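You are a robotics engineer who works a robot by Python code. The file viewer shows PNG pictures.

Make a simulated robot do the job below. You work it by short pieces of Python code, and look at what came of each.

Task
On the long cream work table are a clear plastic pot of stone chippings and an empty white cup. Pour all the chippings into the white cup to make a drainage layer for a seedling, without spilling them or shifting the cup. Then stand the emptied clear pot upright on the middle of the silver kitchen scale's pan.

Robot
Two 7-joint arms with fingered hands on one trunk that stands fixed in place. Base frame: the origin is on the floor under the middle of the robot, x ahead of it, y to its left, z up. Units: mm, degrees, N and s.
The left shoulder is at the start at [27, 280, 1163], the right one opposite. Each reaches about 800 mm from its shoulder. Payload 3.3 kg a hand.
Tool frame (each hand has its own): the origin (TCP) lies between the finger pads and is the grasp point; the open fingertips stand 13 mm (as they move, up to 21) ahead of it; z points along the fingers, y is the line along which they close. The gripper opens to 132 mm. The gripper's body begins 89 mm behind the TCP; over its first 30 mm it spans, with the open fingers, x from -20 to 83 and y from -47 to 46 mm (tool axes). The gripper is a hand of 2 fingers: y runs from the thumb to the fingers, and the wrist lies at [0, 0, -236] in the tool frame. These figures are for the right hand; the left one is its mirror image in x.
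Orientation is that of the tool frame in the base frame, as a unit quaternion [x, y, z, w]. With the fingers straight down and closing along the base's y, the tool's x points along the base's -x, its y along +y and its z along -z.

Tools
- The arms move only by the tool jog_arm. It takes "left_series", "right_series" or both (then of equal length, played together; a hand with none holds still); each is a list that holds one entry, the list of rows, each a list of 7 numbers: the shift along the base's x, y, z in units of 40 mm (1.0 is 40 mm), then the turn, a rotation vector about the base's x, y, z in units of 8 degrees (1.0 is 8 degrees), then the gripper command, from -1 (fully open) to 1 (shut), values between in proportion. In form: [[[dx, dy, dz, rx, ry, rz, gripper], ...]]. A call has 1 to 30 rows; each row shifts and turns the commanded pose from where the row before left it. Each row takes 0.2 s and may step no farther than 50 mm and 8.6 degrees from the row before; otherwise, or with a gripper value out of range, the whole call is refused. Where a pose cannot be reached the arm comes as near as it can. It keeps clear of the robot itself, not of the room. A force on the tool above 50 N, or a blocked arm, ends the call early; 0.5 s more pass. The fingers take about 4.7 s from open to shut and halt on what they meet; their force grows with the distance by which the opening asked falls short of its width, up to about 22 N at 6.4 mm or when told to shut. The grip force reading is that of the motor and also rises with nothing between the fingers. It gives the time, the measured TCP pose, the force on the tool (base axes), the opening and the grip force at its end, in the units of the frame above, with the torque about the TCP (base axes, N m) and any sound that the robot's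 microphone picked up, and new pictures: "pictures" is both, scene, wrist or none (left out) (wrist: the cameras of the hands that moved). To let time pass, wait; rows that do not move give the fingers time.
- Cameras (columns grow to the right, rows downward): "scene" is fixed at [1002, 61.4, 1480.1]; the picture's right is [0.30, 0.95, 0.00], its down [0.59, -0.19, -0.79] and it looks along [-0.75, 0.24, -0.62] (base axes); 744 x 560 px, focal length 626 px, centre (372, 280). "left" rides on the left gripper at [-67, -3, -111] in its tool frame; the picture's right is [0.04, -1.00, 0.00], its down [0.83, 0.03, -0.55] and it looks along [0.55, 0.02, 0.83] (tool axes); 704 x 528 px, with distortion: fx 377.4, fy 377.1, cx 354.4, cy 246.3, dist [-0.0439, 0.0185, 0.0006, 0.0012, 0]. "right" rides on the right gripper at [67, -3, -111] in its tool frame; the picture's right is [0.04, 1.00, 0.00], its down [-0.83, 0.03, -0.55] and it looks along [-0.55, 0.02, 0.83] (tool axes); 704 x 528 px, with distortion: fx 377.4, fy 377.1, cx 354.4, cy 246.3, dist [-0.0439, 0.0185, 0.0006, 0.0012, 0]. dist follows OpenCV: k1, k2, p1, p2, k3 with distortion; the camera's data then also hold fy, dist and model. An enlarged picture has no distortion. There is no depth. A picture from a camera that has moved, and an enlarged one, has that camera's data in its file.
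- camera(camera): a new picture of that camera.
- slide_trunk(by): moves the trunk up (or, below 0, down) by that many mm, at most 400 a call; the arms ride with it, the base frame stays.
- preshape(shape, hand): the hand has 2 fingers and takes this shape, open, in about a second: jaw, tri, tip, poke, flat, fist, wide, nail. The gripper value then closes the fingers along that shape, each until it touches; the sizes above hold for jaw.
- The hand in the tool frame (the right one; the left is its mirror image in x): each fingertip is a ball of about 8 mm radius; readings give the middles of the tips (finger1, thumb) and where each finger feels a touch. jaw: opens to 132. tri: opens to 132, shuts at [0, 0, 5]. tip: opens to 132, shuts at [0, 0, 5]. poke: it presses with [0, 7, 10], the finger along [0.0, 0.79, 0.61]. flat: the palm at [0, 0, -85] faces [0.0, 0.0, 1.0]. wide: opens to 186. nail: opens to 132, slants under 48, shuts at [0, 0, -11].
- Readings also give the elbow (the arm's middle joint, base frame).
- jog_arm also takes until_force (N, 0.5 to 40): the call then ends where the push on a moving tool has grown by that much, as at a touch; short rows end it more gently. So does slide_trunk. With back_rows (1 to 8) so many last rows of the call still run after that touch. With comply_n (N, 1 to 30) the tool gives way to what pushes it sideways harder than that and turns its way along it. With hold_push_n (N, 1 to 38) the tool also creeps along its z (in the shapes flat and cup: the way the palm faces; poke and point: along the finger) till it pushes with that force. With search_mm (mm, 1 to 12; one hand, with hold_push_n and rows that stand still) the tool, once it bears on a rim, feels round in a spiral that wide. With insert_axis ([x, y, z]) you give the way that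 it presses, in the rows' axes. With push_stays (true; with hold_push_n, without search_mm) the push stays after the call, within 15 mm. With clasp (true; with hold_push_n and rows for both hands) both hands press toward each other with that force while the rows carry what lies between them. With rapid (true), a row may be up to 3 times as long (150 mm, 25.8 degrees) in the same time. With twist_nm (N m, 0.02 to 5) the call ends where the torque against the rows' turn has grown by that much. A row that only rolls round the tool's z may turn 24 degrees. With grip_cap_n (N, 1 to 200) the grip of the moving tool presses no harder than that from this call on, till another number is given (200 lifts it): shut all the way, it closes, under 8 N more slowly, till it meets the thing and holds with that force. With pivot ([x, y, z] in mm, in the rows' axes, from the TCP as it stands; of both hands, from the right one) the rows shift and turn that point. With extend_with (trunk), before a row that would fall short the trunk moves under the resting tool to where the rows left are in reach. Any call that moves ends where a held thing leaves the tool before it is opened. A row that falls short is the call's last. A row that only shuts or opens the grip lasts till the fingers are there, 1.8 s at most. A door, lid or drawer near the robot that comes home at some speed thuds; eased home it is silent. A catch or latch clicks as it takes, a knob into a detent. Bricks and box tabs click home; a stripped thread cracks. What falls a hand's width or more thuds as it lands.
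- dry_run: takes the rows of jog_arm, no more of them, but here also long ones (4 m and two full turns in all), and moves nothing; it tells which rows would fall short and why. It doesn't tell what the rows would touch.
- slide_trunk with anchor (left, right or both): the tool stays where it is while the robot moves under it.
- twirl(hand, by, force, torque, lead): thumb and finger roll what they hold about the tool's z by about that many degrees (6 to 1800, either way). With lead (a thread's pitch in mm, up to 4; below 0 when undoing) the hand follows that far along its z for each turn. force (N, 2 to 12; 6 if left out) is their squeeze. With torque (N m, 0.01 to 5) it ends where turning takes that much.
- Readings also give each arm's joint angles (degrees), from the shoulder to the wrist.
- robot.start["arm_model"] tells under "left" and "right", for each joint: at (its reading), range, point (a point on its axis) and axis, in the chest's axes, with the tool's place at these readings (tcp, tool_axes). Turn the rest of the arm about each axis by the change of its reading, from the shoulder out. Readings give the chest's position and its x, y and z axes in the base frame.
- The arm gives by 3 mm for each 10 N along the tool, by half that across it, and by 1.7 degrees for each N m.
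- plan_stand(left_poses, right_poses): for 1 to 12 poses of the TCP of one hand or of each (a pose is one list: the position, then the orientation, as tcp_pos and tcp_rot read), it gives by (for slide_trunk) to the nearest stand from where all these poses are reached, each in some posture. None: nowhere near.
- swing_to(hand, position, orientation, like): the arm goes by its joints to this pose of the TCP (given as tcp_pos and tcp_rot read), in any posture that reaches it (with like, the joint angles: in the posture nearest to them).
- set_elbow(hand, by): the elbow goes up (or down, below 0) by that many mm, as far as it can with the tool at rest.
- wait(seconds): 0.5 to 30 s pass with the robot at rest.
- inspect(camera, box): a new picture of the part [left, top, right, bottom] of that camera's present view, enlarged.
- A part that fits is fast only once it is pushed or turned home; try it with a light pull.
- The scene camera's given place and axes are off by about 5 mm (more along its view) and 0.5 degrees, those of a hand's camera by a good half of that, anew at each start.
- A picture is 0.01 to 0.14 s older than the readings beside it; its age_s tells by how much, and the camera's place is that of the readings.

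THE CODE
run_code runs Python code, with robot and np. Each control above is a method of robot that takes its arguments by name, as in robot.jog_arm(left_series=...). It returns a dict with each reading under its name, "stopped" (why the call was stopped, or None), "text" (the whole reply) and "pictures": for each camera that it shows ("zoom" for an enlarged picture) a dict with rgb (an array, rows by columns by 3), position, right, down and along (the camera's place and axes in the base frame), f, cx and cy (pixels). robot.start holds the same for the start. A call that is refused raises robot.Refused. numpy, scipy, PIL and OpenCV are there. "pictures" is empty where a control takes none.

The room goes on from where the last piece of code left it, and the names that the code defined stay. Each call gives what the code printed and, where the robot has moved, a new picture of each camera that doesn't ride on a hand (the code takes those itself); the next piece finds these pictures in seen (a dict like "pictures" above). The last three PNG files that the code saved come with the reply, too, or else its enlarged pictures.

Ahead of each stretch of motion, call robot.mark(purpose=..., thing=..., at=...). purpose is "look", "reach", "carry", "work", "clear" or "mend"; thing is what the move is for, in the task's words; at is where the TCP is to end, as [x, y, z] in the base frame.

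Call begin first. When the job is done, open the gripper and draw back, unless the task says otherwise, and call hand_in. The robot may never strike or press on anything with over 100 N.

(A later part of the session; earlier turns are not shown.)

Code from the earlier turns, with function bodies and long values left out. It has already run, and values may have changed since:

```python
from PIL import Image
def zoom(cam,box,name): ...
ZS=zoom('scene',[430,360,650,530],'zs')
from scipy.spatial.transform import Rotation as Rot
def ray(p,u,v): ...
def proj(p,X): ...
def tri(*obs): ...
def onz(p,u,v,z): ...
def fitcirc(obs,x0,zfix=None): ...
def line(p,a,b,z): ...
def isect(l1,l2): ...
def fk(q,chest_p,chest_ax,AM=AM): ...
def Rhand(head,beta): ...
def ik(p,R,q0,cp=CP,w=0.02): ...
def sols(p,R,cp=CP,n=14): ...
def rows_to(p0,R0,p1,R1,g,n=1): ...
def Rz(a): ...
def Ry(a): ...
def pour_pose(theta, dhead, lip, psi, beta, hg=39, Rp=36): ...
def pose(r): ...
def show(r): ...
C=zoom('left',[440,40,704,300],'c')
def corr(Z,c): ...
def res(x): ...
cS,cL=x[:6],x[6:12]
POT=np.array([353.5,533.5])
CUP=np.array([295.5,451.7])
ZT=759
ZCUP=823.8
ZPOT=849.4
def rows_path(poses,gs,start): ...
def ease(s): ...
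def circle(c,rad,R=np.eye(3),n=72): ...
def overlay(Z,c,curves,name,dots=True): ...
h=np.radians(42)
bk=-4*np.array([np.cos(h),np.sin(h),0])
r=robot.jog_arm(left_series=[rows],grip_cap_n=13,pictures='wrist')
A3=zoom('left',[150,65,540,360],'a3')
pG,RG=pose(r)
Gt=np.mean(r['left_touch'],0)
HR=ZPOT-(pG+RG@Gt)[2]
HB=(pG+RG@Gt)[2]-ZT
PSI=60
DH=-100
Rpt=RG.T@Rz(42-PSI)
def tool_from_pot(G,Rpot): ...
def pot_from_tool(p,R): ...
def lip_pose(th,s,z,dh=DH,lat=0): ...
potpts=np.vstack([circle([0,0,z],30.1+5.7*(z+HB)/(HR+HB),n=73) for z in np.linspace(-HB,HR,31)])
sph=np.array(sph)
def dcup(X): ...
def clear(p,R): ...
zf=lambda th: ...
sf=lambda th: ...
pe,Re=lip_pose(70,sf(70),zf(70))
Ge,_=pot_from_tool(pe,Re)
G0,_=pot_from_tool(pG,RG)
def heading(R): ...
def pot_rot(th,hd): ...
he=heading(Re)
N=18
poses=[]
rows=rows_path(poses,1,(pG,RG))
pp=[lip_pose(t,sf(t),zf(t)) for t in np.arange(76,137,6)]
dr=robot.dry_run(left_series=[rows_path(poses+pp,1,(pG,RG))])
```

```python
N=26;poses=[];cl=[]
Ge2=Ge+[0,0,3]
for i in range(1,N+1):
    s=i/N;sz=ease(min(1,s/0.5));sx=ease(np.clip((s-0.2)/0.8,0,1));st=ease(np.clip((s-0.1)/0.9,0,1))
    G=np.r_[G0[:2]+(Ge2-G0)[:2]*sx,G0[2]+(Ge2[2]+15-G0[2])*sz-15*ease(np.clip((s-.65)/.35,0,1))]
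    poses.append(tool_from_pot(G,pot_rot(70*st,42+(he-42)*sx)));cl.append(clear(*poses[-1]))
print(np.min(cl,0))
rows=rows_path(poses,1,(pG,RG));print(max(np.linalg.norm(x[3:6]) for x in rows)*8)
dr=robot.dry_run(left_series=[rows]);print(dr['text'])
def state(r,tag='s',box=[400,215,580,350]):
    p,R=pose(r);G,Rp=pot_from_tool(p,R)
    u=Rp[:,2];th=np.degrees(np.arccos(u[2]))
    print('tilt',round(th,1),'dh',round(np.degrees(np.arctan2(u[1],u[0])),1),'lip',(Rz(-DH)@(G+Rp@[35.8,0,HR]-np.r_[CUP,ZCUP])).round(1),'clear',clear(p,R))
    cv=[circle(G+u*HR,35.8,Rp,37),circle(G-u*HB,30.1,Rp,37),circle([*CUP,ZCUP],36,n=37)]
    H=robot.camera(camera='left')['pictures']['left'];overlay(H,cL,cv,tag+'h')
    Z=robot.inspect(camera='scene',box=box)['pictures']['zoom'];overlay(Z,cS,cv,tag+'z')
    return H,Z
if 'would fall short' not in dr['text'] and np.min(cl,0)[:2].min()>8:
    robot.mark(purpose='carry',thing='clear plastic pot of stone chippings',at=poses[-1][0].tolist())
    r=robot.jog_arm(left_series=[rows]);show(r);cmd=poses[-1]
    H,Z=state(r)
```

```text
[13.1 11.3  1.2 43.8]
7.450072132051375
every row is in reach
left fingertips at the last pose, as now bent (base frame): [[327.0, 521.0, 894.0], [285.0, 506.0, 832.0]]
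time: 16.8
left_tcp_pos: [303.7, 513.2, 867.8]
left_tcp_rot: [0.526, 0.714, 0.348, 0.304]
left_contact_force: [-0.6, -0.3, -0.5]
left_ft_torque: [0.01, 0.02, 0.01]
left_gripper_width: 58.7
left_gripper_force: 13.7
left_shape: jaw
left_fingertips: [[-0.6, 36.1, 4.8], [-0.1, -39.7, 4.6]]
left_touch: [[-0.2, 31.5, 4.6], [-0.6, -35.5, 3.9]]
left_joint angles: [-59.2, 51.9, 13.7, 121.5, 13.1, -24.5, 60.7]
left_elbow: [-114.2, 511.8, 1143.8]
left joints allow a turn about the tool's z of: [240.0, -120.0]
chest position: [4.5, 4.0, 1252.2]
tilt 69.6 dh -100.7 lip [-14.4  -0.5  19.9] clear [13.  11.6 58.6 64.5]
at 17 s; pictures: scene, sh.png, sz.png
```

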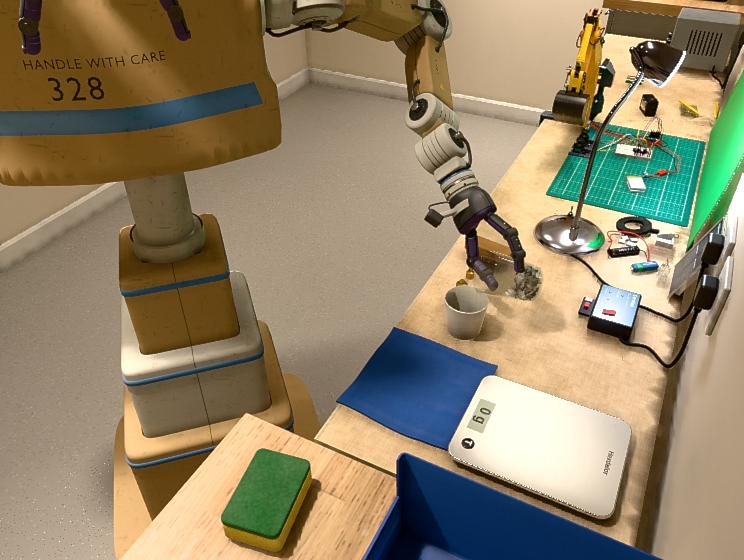

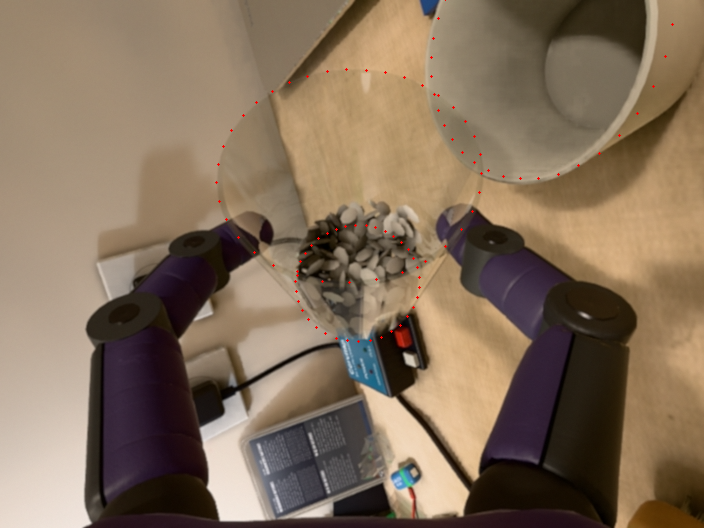

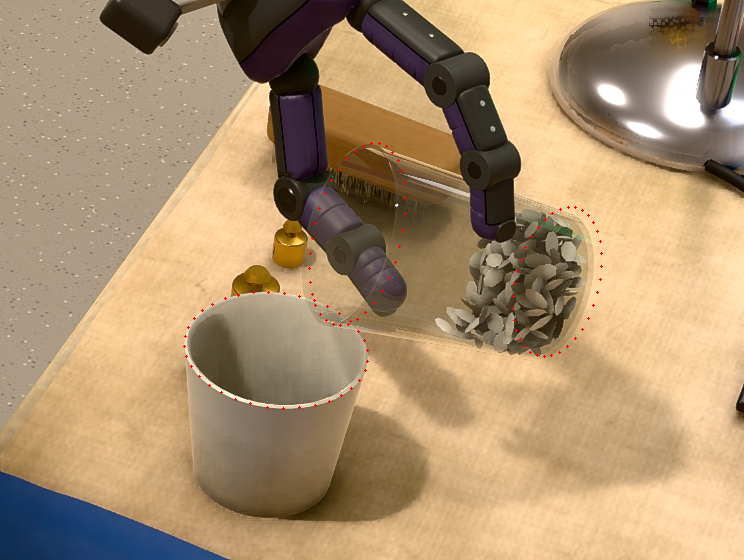

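```python
sf=lambda th: np.interp(th,[70,90,110,135],[14,13,14,15])
def tilt(t0,t1,n,hold=0):
    global r,cmd
    poses=[lip_pose(t,sf(t),zf(t)) for t in np.linspace(t0,t1,n+1)[1:]];poses+=[poses[-1]]*hold
    rows=rows_path(poses,1,pose(r))
    dr=robot.dry_run(left_series=[rows])
    if 'would fall short' in dr['text']: print(dr['text']);return
    robot.mark(purpose='work',thing='pour the chippings into the white cup',at=poses[-1][0].tolist())
    r=robot.jog_arm(left_series=[rows]);show(r);cmd=poses[-1]
tilt(70,92,12)
H,Z=state(r,box=[420,235,565,345])
```

```text
time: 19.9
left_tcp_pos: [301.0, 498.9, 870.4]
left_tcp_rot: [0.559, 0.628, 0.499, 0.212]
left_contact_force: [0.3, 0.4, -0.7]
left_ft_torque: [0.02, -0.03, 0.02]
left_gripper_width: 58.7
left_gripper_force: 12.9
left_shape: jaw
left_fingertips: [[-0.6, 36.1, 4.8], [-0.1, -39.7, 4.6]]
left_touch: [[0.2, 30.1, 5.1], [-0.2, -34.5, 3.7]]
left_joint angles: [-45.8, 32.8, -2.1, 121.6, 35.3, -23.5, 12.5]
left_elbow: [-136.8, 439.5, 1064.3]
left joints allow a turn about the tool's z of: [190.0, -170.0]
chest position: [3.6, 3.0, 1252.7]
tilt 92.5 dh -99.6 lip [-13.   -0.3   5.9] clear [ 8.1 10.9 70.7 63.1]
at 20 s; pictures: scene, sh.png, sz.png
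```

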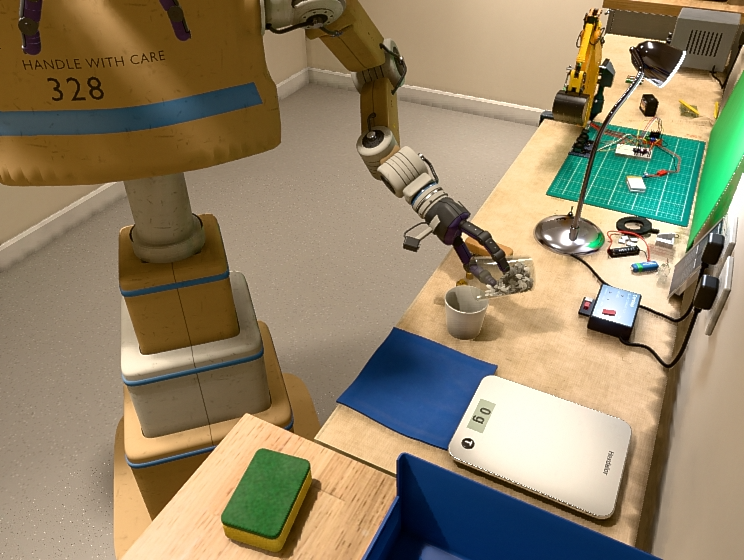

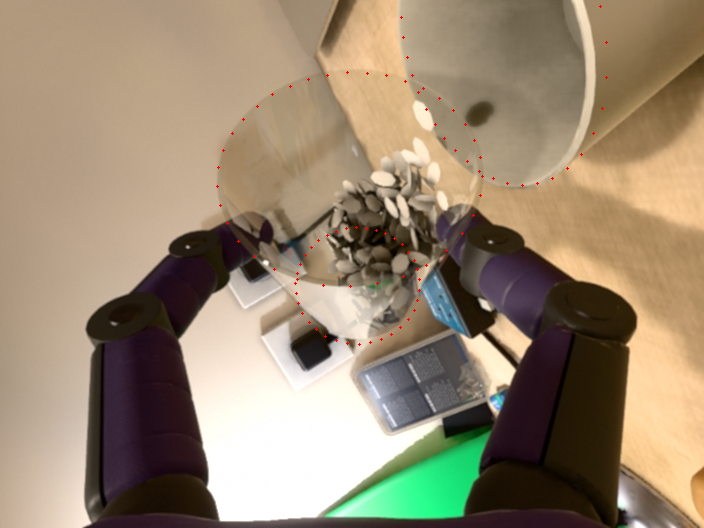

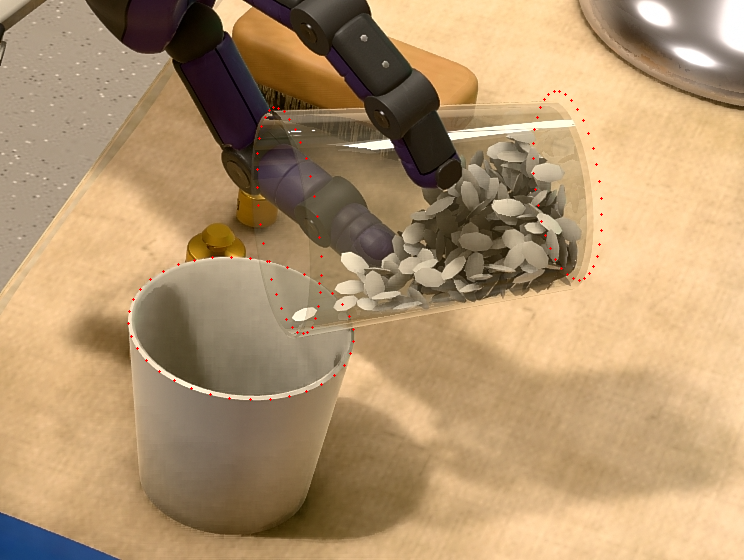

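```python
tilt(92.5,104,22)
H,Z=state(r,box=[420,235,565,345])
```

```text
time: 24.9
left_tcp_pos: [299.3, 491.5, 870.9]
left_tcp_rot: [0.569, 0.572, 0.565, 0.175]
left_contact_force: [0.0, -0.1, -0.4]
left_ft_torque: [-0.03, 0.06, -0.01]
left_gripper_width: 58.7
left_gripper_force: 13.0
left_shape: jaw
left_fingertips: [[-0.6, 36.1, 4.8], [-0.1, -39.7, 4.6]]
left_touch: [[-0.3, 30.1, 4.5], [-0.2, -34.5, 3.7]]
left_joint angles: [-42.5, 26.9, -7.4, 117.8, 43.1, -13.9, -2.8]
left_elbow: [-136.2, 411.4, 1040.3]
left joints allow a turn about the tool's z of: [170.0, -180.0]
chest position: [3.5, 2.9, 1252.2]
tilt 103.3 dh -100.1 lip [-13.6  -0.7   0.7] clear [ 6.9 10.9 65.5 61. ]
at 25 s; pictures: scene, sh.png, sz.png
```

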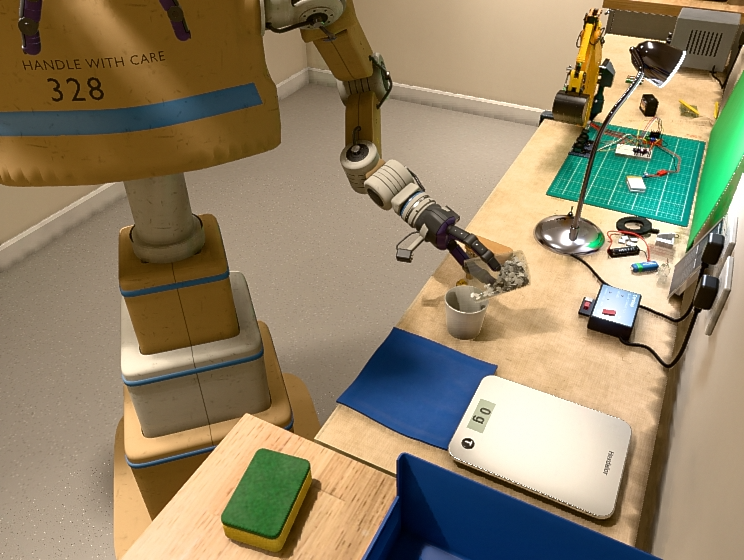

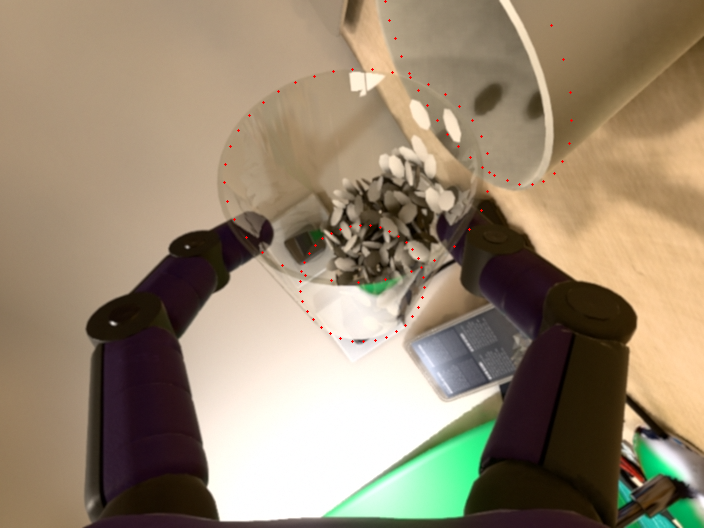

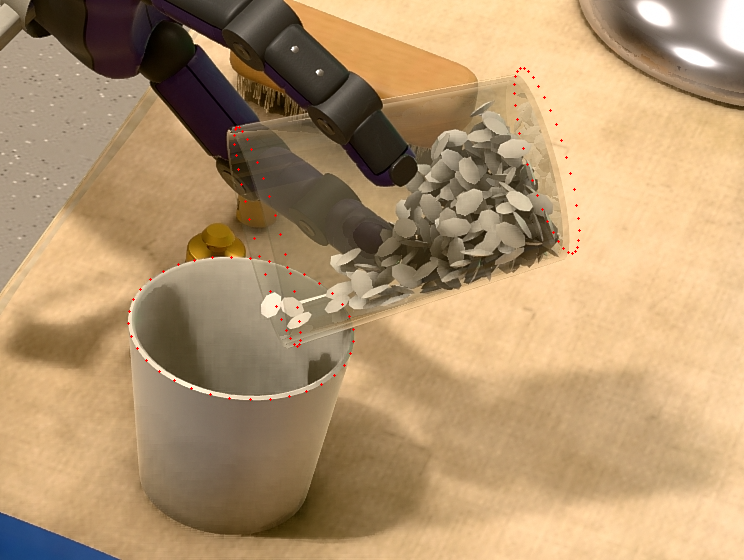

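```python
sf=lambda th: np.interp(th,[70,90,103,106,135],[14,13,14,17,18])
zf=lambda th: np.interp(th,[70,80,90,100,104,110,120,135],[17,11,6.5,3,1.5,0.5,0,2])
tilt(103.4,111,22)
H,Z=state(r,box=[420,235,565,345])
```

```text
time: 30.1
left_tcp_pos: [299.7, 487.4, 875.6]
left_tcp_rot: [0.573, 0.531, 0.608, 0.142]
left_contact_force: [0.1, 0.6, -0.3]
left_ft_torque: [-0.02, 0.01, 0.0]
left_gripper_width: 58.7
left_gripper_force: 12.6
left_shape: jaw
left_fingertips: [[-0.6, 36.1, 4.8], [-0.1, -39.7, 4.6]]
left_touch: [[-0.3, 30.0, 5.1], [0.4, -34.8, 4.5]]
left_joint angles: [-40.4, 23.5, -9.7, 114.5, 46.7, -7.3, -11.1]
left_elbow: [-130.7, 391.4, 1028.0]
left joints allow a turn about the tool's z of: [170.0, -190.0]
chest position: [3.5, 2.8, 1252.2]
tilt 111.1 dh -100.1 lip [-16.2   0.3   2.3] clear [ 9.9 14.  67.1 64.3]
at 30 s; pictures: scene, sh.png, sz.png
```

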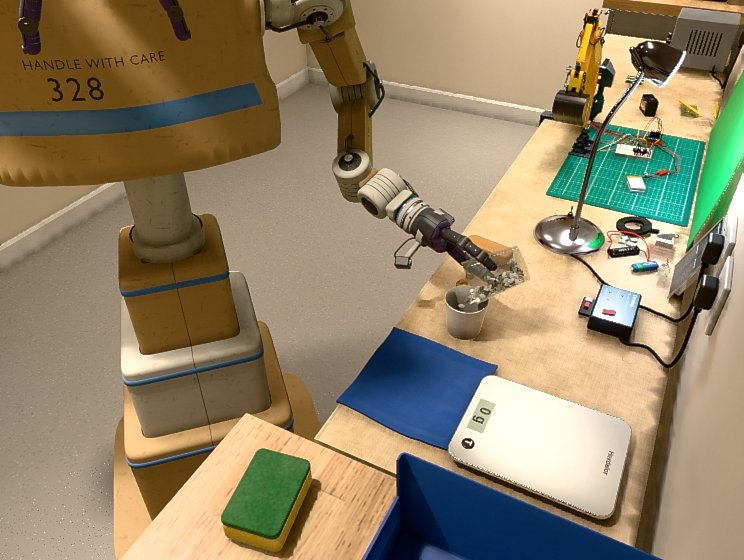

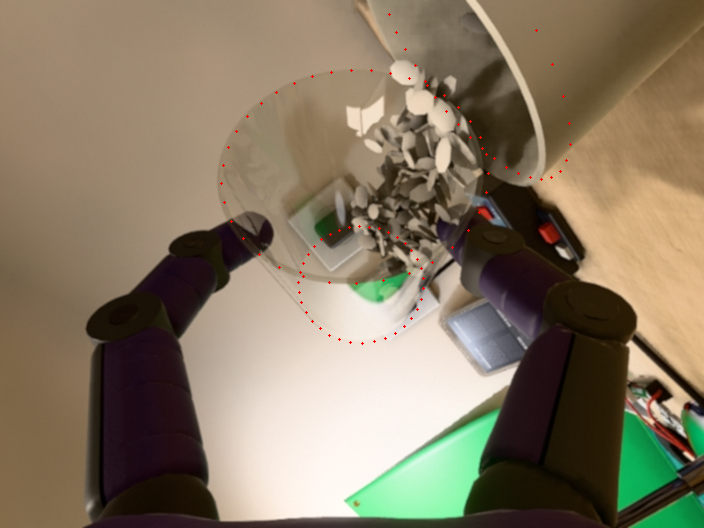

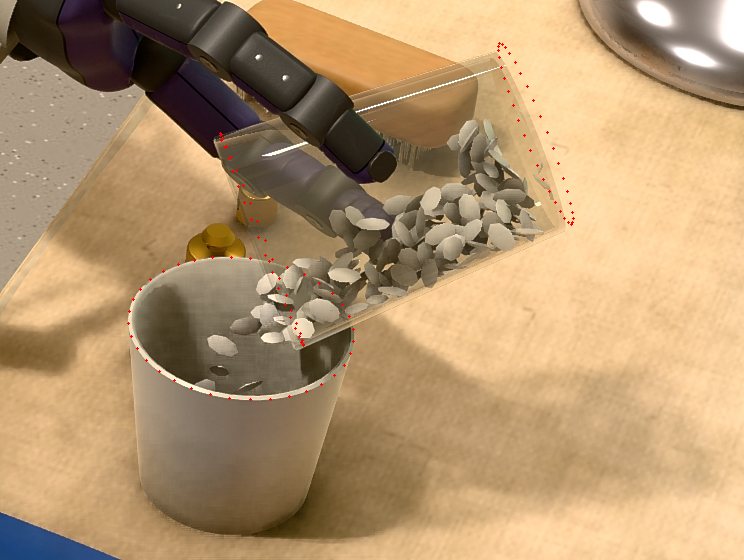

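```python
sf=lambda th: np.interp(th,[70,90,103,106,135],[14,13,14,16.5,17])
tilt(111.1,121,28)
H,Z=state(r,box=[420,235,565,345])
```

```text
time: 38.1
left_tcp_pos: [296.6, 479.9, 875.8]
left_tcp_rot: [0.572, 0.474, 0.662, 0.1]
left_contact_force: [-0.3, 0.6, -0.2]
left_ft_torque: [-0.01, 0.0, -0.03]
left_gripper_width: 58.7
left_gripper_force: 13.1
left_shape: jaw
left_fingertips: [[-0.6, 36.1, 4.8], [-0.1, -39.7, 4.6]]
left_touch: [[0.2, 30.7, 5.1], [-0.7, -35.8, 4.0]]
left_joint angles: [-37.5, 19.2, -12.5, 108.0, 51.0, 3.5, -19.1]
left_elbow: [-127.9, 370.0, 1017.6]
left joints allow a turn about the tool's z of: [160.0, -200.0]
chest position: [3.5, 2.6, 1252.2]
tilt 121.3 dh -99.8 lip [-17.3  -1.2  -0.2] clear [ 9.8 15.  64.6 55.1]
at 38 s; pictures: scene, sh.png, sz.png
```

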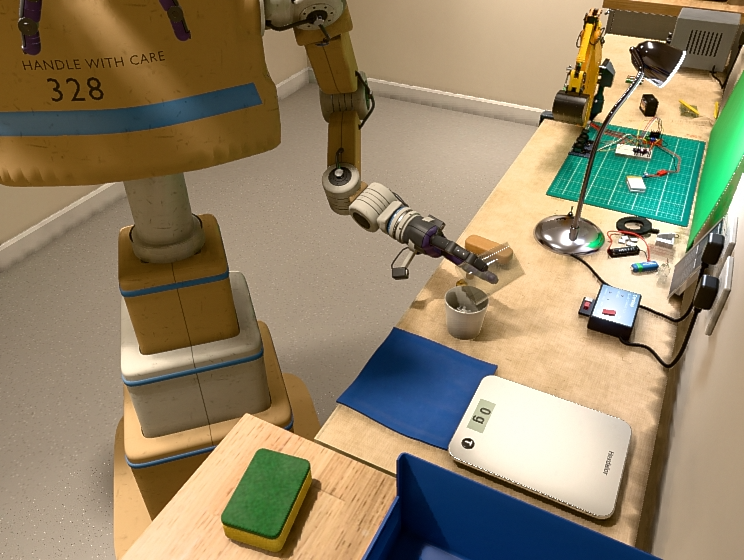

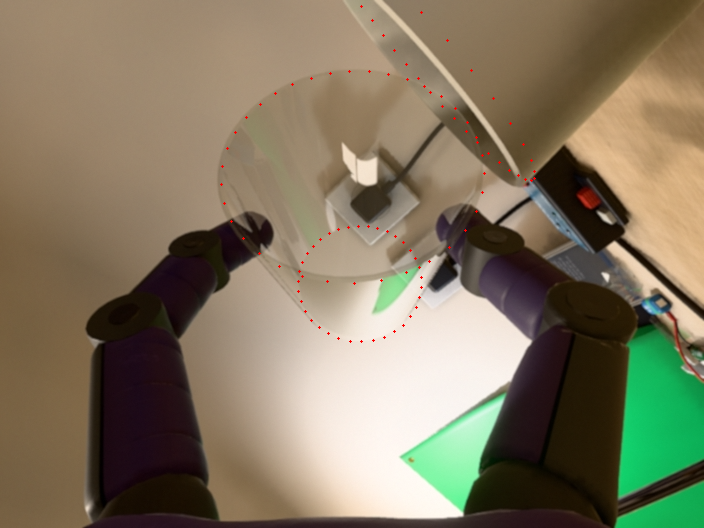

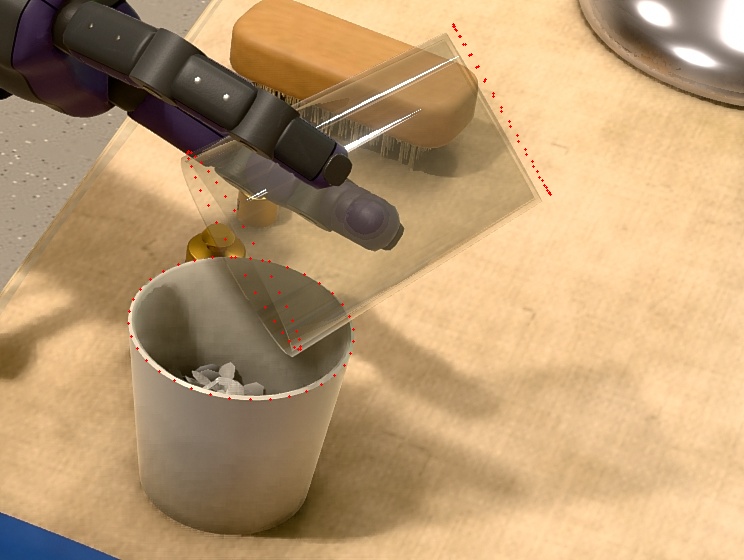

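```python
for Zc,E4 in ((corr(C,cL),[((157,110),(252,440)),((190,69),(440,49)),((505,82),(690,410)),((660,448),(460,463))]),(corr(ZS,cS),[((240,55),(630,191)),((672,245),(617,485)),((550,512),(100,326)),((76,275),(176,73))])):
    e=[line(Zc,a,b,777) for a,b in E4];cs=np.array([isect(e[i],e[(i+1)%4]) for i in range(4)]);print(cs.round(1).tolist(),cs.mean(0))
EM=zoom('left',[200,50,510,360],'em')
SC=np.array([551.,452.5]);ZSC=777
p0,R0=pose(r);Ga,Rpa=pot_from_tool(p0,R0)
Rpb=pot_rot(0,27);Gb=np.r_[SC,ZSC+HB+16]
rv=Rot.from_matrix(Rpb@Rpa.T).as_rotvec();print(np.degrees(np.linalg.norm(rv)))
def trap(s,a=.2):
    s=np.clip(s,0,1);v=1/(1-a)
    return v*s*s/(2*a) if s<a else (1-v*(1-s)**2/(2*a) if s>1-a else v*(s-a/2))
N=26;poses=[]
for i in range(1,N+1):
    s=i/N;sx=ease(np.clip((s-.12)/.8,0,1))
    z=Ga[2]+32*ease(min(1,s/.25))+(Gb[2]-Ga[2]-32)*ease(np.clip((s-.55)/.45,0,1))
    G=np.r_[Ga[:2]+(Gb-Ga)[:2]*sx,z];Rp=Rot.from_rotvec(rv*trap((s-.05)/.82)).as_matrix()@Rpa
    poses.append(tool_from_pot(G,Rp));print(i,G.round(),round(np.degrees(np.arccos(min(1,Rp[2,2])))),clear(*poses[-1]))
rows=rows_path(poses,1,(p0,R0));print(max(np.linalg.norm(x[3:6]) for x in rows)*8)
dr=robot.dry_run(left_series=[rows+[[0,0,-.6,0,0,0,1]]]);print(dr['text'])
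```

```text
[[567.1, 587.1], [685.4, 468.1], [529.2, 318.2], [414.3, 434.6]] [548.99684728 451.98260678]
[[568.0, 588.0], [688.7, 467.6], [534.1, 315.0], [413.6, 433.8]] [551.12156975 451.11671488]
em (525, 704, 3) {'position': array([221.9, 377.9, 841.2]), 'right': array([-0.4251,  0.5577, -0.7129]), 'down': array([-0.7278,  0.2579,  0.6355]), 'along': array([0.5382, 0.789 , 0.2962]), 'f': 628.5, 'cx': 351.4, 'cy': 333.2, 'age_s': 0.114}
131.54912970875785
1 [300. 483. 876.] 121 [11.4 16.3 66.6 57.2]
2 [300. 483. 882.] 121 [15.5 19.7 71.9 62.8]
3 [300. 483. 888.] 119 [22.3 23.6 79.3 72.3]
4 [301. 483. 896.] 116 [29.5 26.3 87.6 81.6]
5 [305. 483. 902.] 111 [35.4 26.5 95.7 85.7]
6 [313. 482. 906.] 105 [ 39.6  24.2 102.3  87.7]
7 [323. 481. 906.] 98 [ 42.   22.7 106.6  87.4]
8 [335. 479. 906.] 91 [ 46.6  28.  111.   87.6]
9 [349. 477. 906.] 84 [ 52.3  29.2 111.8  88.8]
10 [364. 475. 906.] 77 [ 56.6  26.6 106.1  91.2]
11 [381. 473. 906.] 69 [ 61.1  32.5 101.   94.5]
12 [398. 471. 906.] 62 [66.4 47.4 96.6 98.7]
13 [416. 469. 906.] 55 [ 73.6  67.   93.  103.6]
14 [434. 467. 906.] 48 [ 84.   88.4  90.3 107.9]
15 [452. 465. 906.] 40 [ 96.3 103.8  87.9 112.2]
16 [469. 463. 903.] 33 [109.5 114.3  84.1 114.1]
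17 [486. 460. 898.] 26 [123.1 117.3  79.4 113.5]
18 [502. 459. 892.] 18 [137.2 117.8  74.2 111.7]
19 [515. 457. 884.] 11 [151.1 117.3  68.9 109. ]
20 [528. 455. 877.] 6 [164.1 115.9  63.2 104.7]
21 [538. 454. 869.] 2 [174.6 114.3  57.   99.3]
22 [545. 453. 861.] 0 [182.  112.4  50.5  93.1]
23 [550. 453. 855.] 0 [186.3 110.2  44.1  86.7]
24 [551. 452. 849.] 0 [187.4 107.3  38.8  81.4]
25 [551. 452. 846.] 0 [187.1 104.8  35.3  77.9]
26 [551. 452. 845.] 0 [187.1 103.9  34.   76.6]
7.712777304687994
every row is in reach
left fingertips at the last pose, as now bent (base frame): [[535.0, 486.0, 821.0], [569.0, 418.0, 821.0]]
at 38 s; pictures: scene, em.png
```

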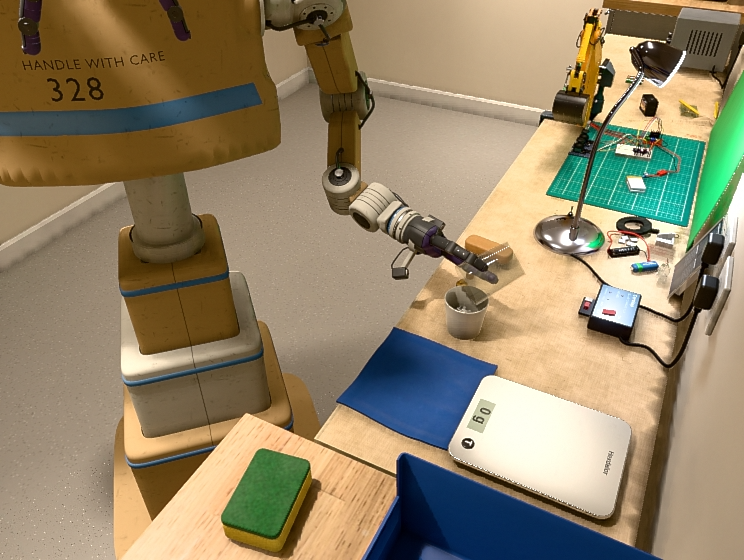

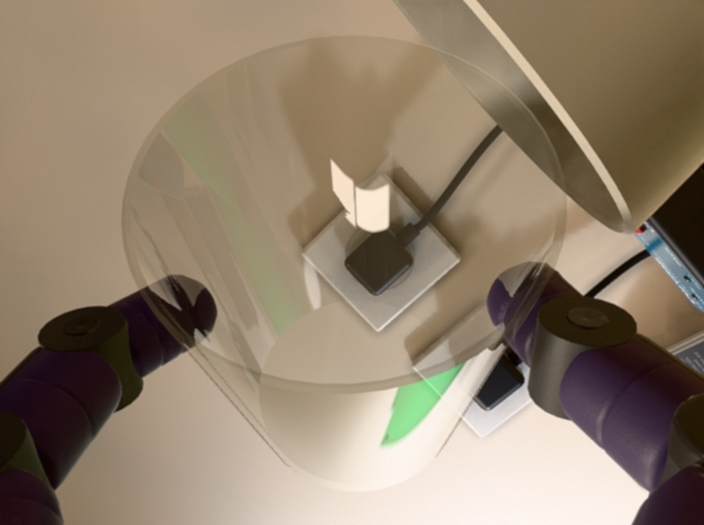

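```python
pplace,Rplace=tool_from_pot(np.r_[SC,ZSC+HB],Rpb)
robot.mark(purpose='carry',thing='emptied clear pot',at=pplace.tolist())
r=robot.jog_arm(left_series=[rows]);show(r)
H,Z=state(r,box=[420,335,680,530])
print(pot_from_tool(*pose(r))[0])
```

```text
time: 43.7
left_tcp_pos: [547.4, 450.3, 847.2]
left_tcp_rot: [-0.2, 0.844, 0.118, 0.484]
left_contact_force: [0.1, 0.7, -0.5]
left_ft_torque: [-0.01, 0.03, -0.01]
left_gripper_width: 58.7
left_gripper_force: 13.3
left_shape: jaw
left_fingertips: [[-0.6, 36.1, 4.8], [-0.1, -39.7, 4.6]]
left_touch: [[0.0, 31.1, 5.3], [0.0, -35.1, 4.1]]
left_joint angles: [12.6, -3.1, 15.0, 84.9, 17.2, -34.0, 81.0]
left_elbow: [110.1, 270.7, 974.6]
left joints allow a turn about the tool's z of: [360.0, -30.0]
chest position: [5.4, 1.8, 1253.4]
tilt 0.2 dh -41.3 lip [-29.  285.3  59.5] clear [187.5 105.1  33.9  76.5]
[551.51033207 450.49135126 844.59547414]
at 44 s; pictures: scene, sh.png, sz.png
```

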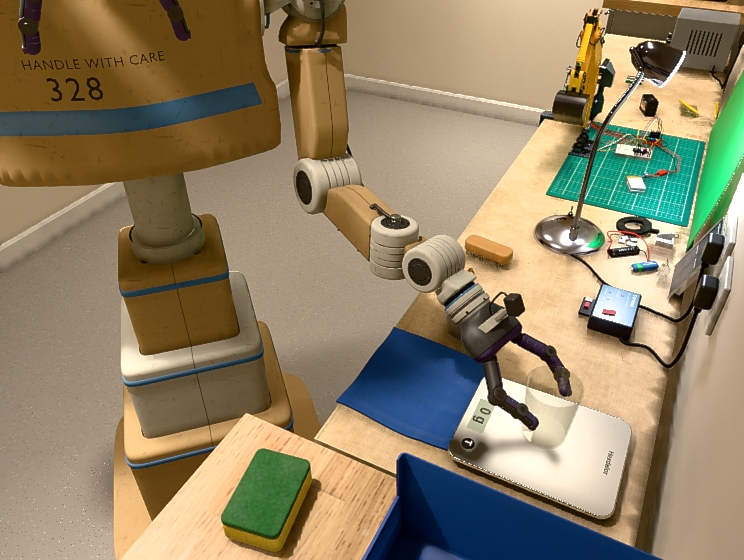

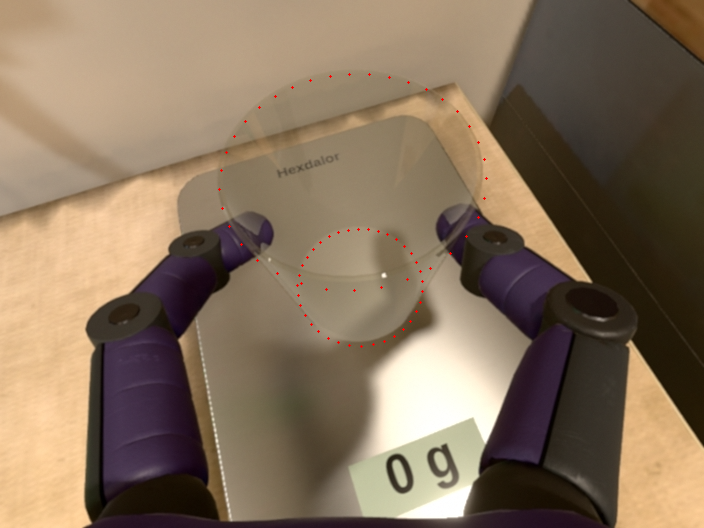

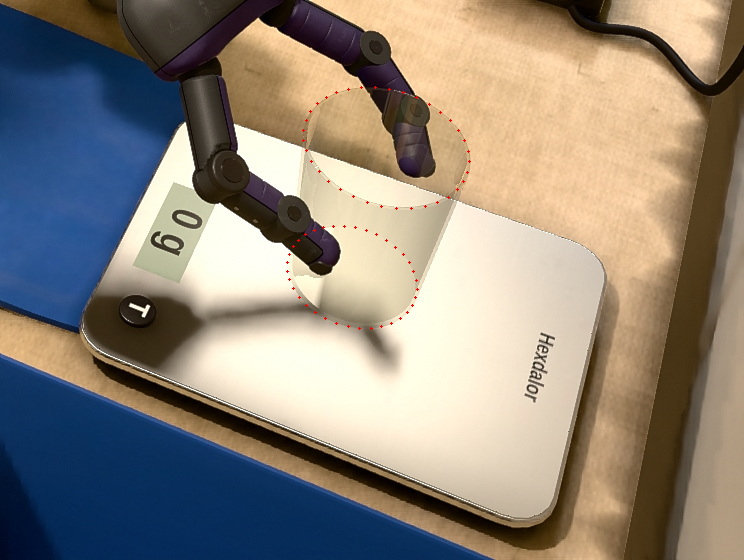

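```python
rows=[[0,0.7/40,-3.5/40,0,0,0,1]]*3+[[0,0,-1.2/40,0,0,0,1]]*12
r=robot.jog_arm(left_series=[rows],until_force=2.5);show(r)
H,Z=state(r,box=[420,335,680,530])
print(pot_from_tool(*pose(r))[0])
```

```text
time: 46.3
left_tcp_pos: [546.4, 454.9, 830.3]
left_tcp_rot: [-0.2, 0.844, 0.118, 0.484]
left_contact_force: [0.0, -0.4, 2.0]
left_ft_torque: [-0.02, 0.0, -0.04]
left_gripper_width: 58.7
left_gripper_force: 13.1
left_shape: jaw
left_fingertips: [[-0.6, 36.1, 4.8], [-0.1, -39.9, 4.1]]
left_touch: [[0.2, 30.7, 5.0], [0.0, -34.2, 4.7]]
left_joint angles: [12.3, -1.8, 14.5, 81.4, 16.0, -31.0, 83.9]
left_elbow: [104.7, 281.0, 974.2]
left joints allow a turn about the tool's z of: [360.0, -40.0]
chest position: [6.2, 1.5, 1251.6]
stopped in row 10 (left hand): the force on the tool changed by as much as was asked; the commanded pose now lies on the row's line, as far along as the tool got
tilt 0.2 dh -41.3 lip [-33.4 283.6  42.6] clear [185.5  91.7  17.   59.6]
[550.51033207 455.09135126 827.69547414]
at 46 s; pictures: scene, sh.png, sz.png
```

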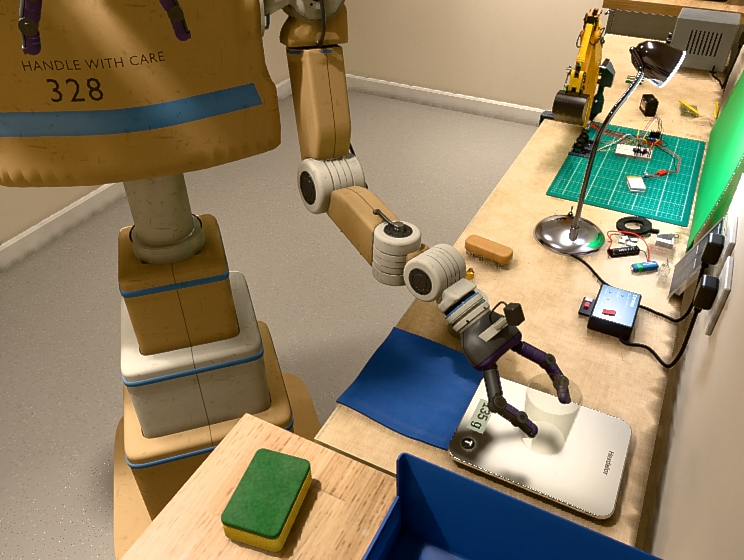

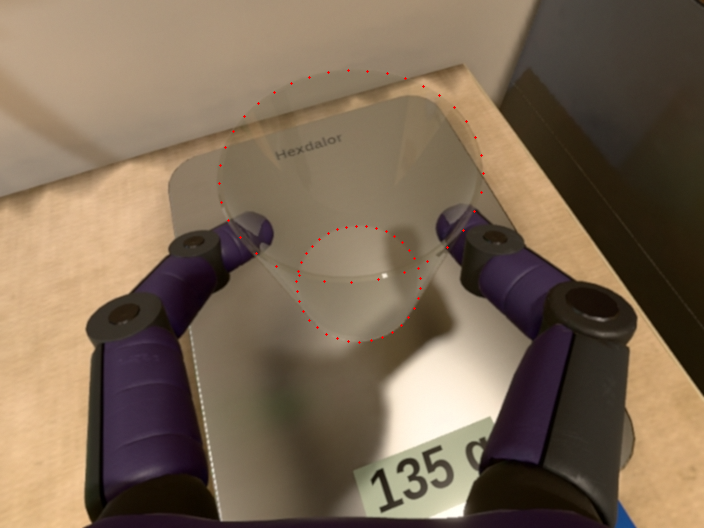

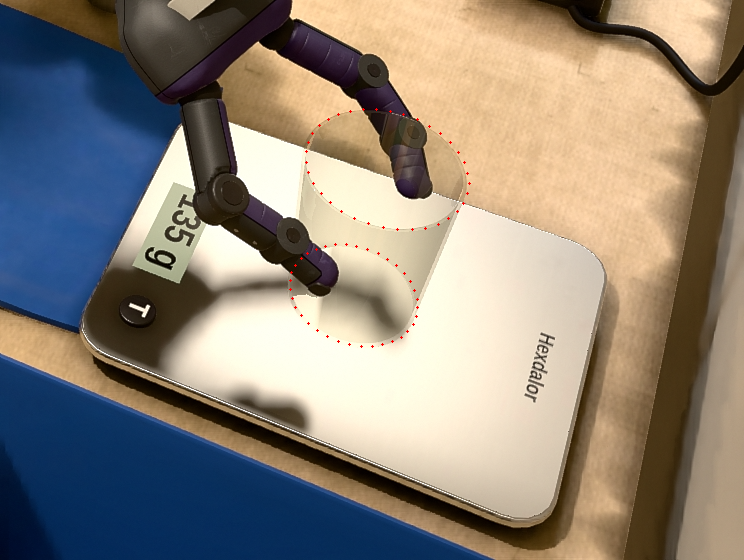

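```python
p0,R0=pose(r);pend=np.array([385,445,945.])
robot.mark(purpose='clear',thing='emptied clear pot',at=pend.tolist())
pc=p0-R0[:,2]*110+[0,0,25]
N=11;poses=[]
for i in range(1,N+1):
    s=ease(i/N);poses.append(((1-s)**2*p0+2*s*(1-s)*pc+s*s*pend,R0))
rows=[[0,0,0,0,0,0,-0.6]]+rows_path(poses,-1,(p0,R0))
dr=robot.dry_run(left_series=[rows]);print(dr['text'])
if 'would fall short' not in dr['text']:
    r=robot.jog_arm(left_series=[rows[:1]]);print(r['left_gripper_width'],r['stopped'])
    if r['left_gripper_width']>85:
        r=robot.jog_arm(left_series=[rows[1:]],pictures='wrist');show(r)
        Image.fromarray(r['pictures']['left']['rgb']).save('fin.png')
        ZF=zoom('scene',[420,335,680,530],'zf')
        ZF2=zoom('scene',[400,240,580,375],'zf2');overlay(ZF2,cS,[circle([*CUP,ZCUP],36,n=37)],'zf2')
```

```text
every row is in reach
left fingertips at the last pose, as now bent (base frame): [[373.0, 478.0, 943.0], [407.0, 410.0, 943.0]]
105.2 None
time: 50.2
left_tcp_pos: [385.5, 443.4, 946.8]
left_tcp_rot: [-0.2, 0.844, 0.118, 0.483]
left_contact_force: [0.5, 0.8, 0.4]
left_ft_torque: [0.02, 0.01, 0.01]
left_gripper_width: 130.8
left_gripper_force: 0.0
left_shape: jaw
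left_fingertips: [[0.8, 74.0, 4.6], [0.1, -74.7, 5.0]]
left_joint angles: [-14.4, -5.7, 13.9, 135.0, 21.6, -57.5, 75.7]
left_elbow: [-27.4, 258.2, 965.5]
left joints allow a turn about the tool's z of: [250.0, -90.0]
chest position: [4.5, 1.7, 1251.1]
zf (560, 744, 3) {'position': array([1002. ,   61.4, 1480.1]), 'right': array([0.3006, 0.9538, 0.    ]), 'down': array([ 0.5877, -0.1852, -0.7876]), 'along': array([-0.7512,  0.2367, -0.6161]), 'f': 1789.9, 'cx': -137.4, 'cy': -156.4, 'age_s': 0.126}
zf2 (560, 744, 3) {'position': array([1002. ,   61.4, 1480.1]), 'right': array([0.3006, 0.9538, 0.    ]), 'down': array([ 0.5877, -0.1852, -0.7876]), 'along': array([-0.7512,  0.2367, -0.6161]), 'f': 2585.4, 'cx': -115.7, 'cy': 166.3, 'age_s': 0.126}
at 50 s; pictures: scene, fin.png, zf.png, zf2.png
```

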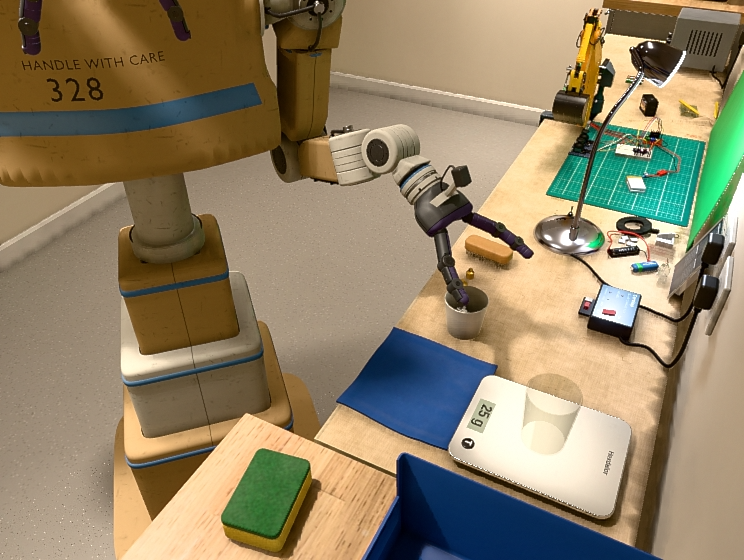

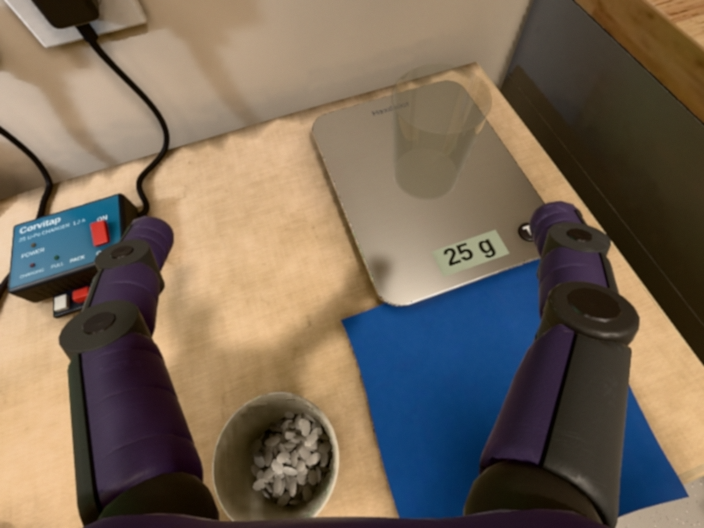

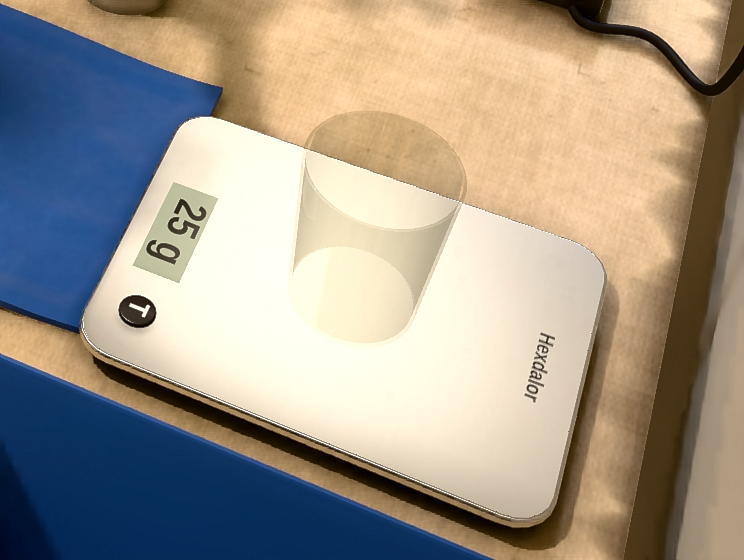

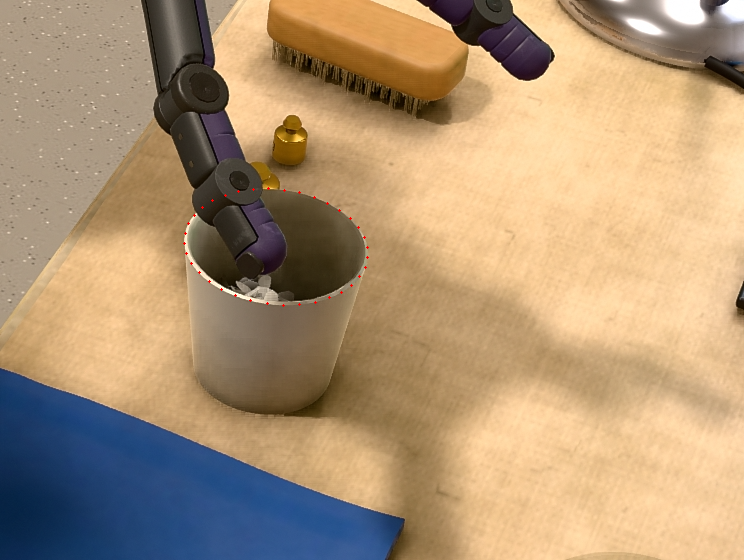

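```python
print(fitcirc([(corr(ZF,cS),[(291,290),(310,255),(350,247),(395,268),(414,305),(400,333),(362,343),(315,325)])],[551,453,30,0],777))
RR=zoom('right',[570,0,704,150],'rr')
LL=zoom('left',[180,370,400,528],'ll');overlay(LL,cL,[circle([*CUP,ZCUP],36,n=37)],'ll')
```

```text
(array([550.4, 454.5,  28.7]), np.float64(0.29))
rr (525, 704, 3) {'position': array([ 217.4,    7.6, 1392. ]), 'right': array([-0.0418,  0.9992, -0.001 ]), 'down': array([0.8331, 0.0354, 0.552 ]), 'along': array([ 0.5515,  0.0222, -0.8339]), 'f': 1276.4, 'cx': -613.3, 'cy': 855.5, 'age_s': 0.115}
ll (525, 704, 3) {'position': array([ 330.7,  412.1, 1059.2]), 'right': array([ 0.4325, -0.9006, -0.0431]), 'down': array([-0.8172, -0.3713, -0.4407]), 'along': array([ 0.3809,  0.2258, -0.8967]), 'f': 1179.8, 'cx': 559.4, 'cy': -383.0, 'age_s': 0.106}
at 50 s; pictures: rr.png, ll.png
```

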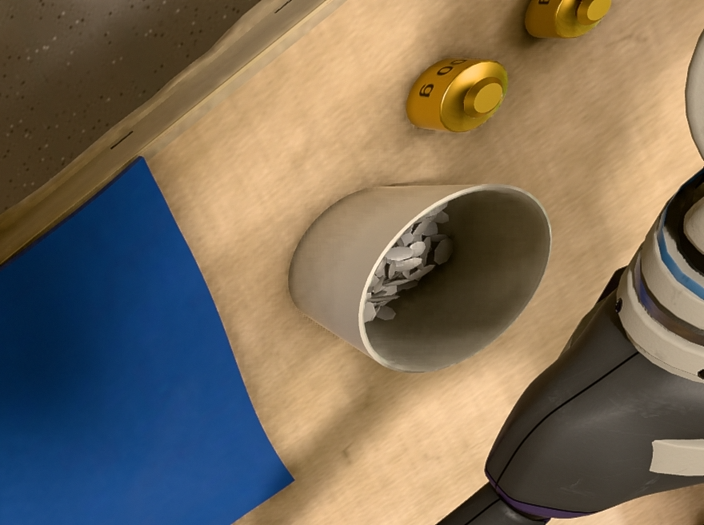

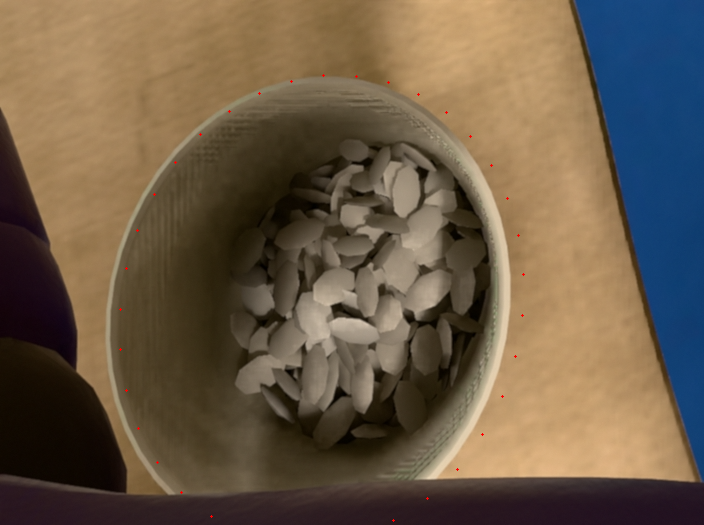

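Request:
hand_in()

```text
Handed in.
```

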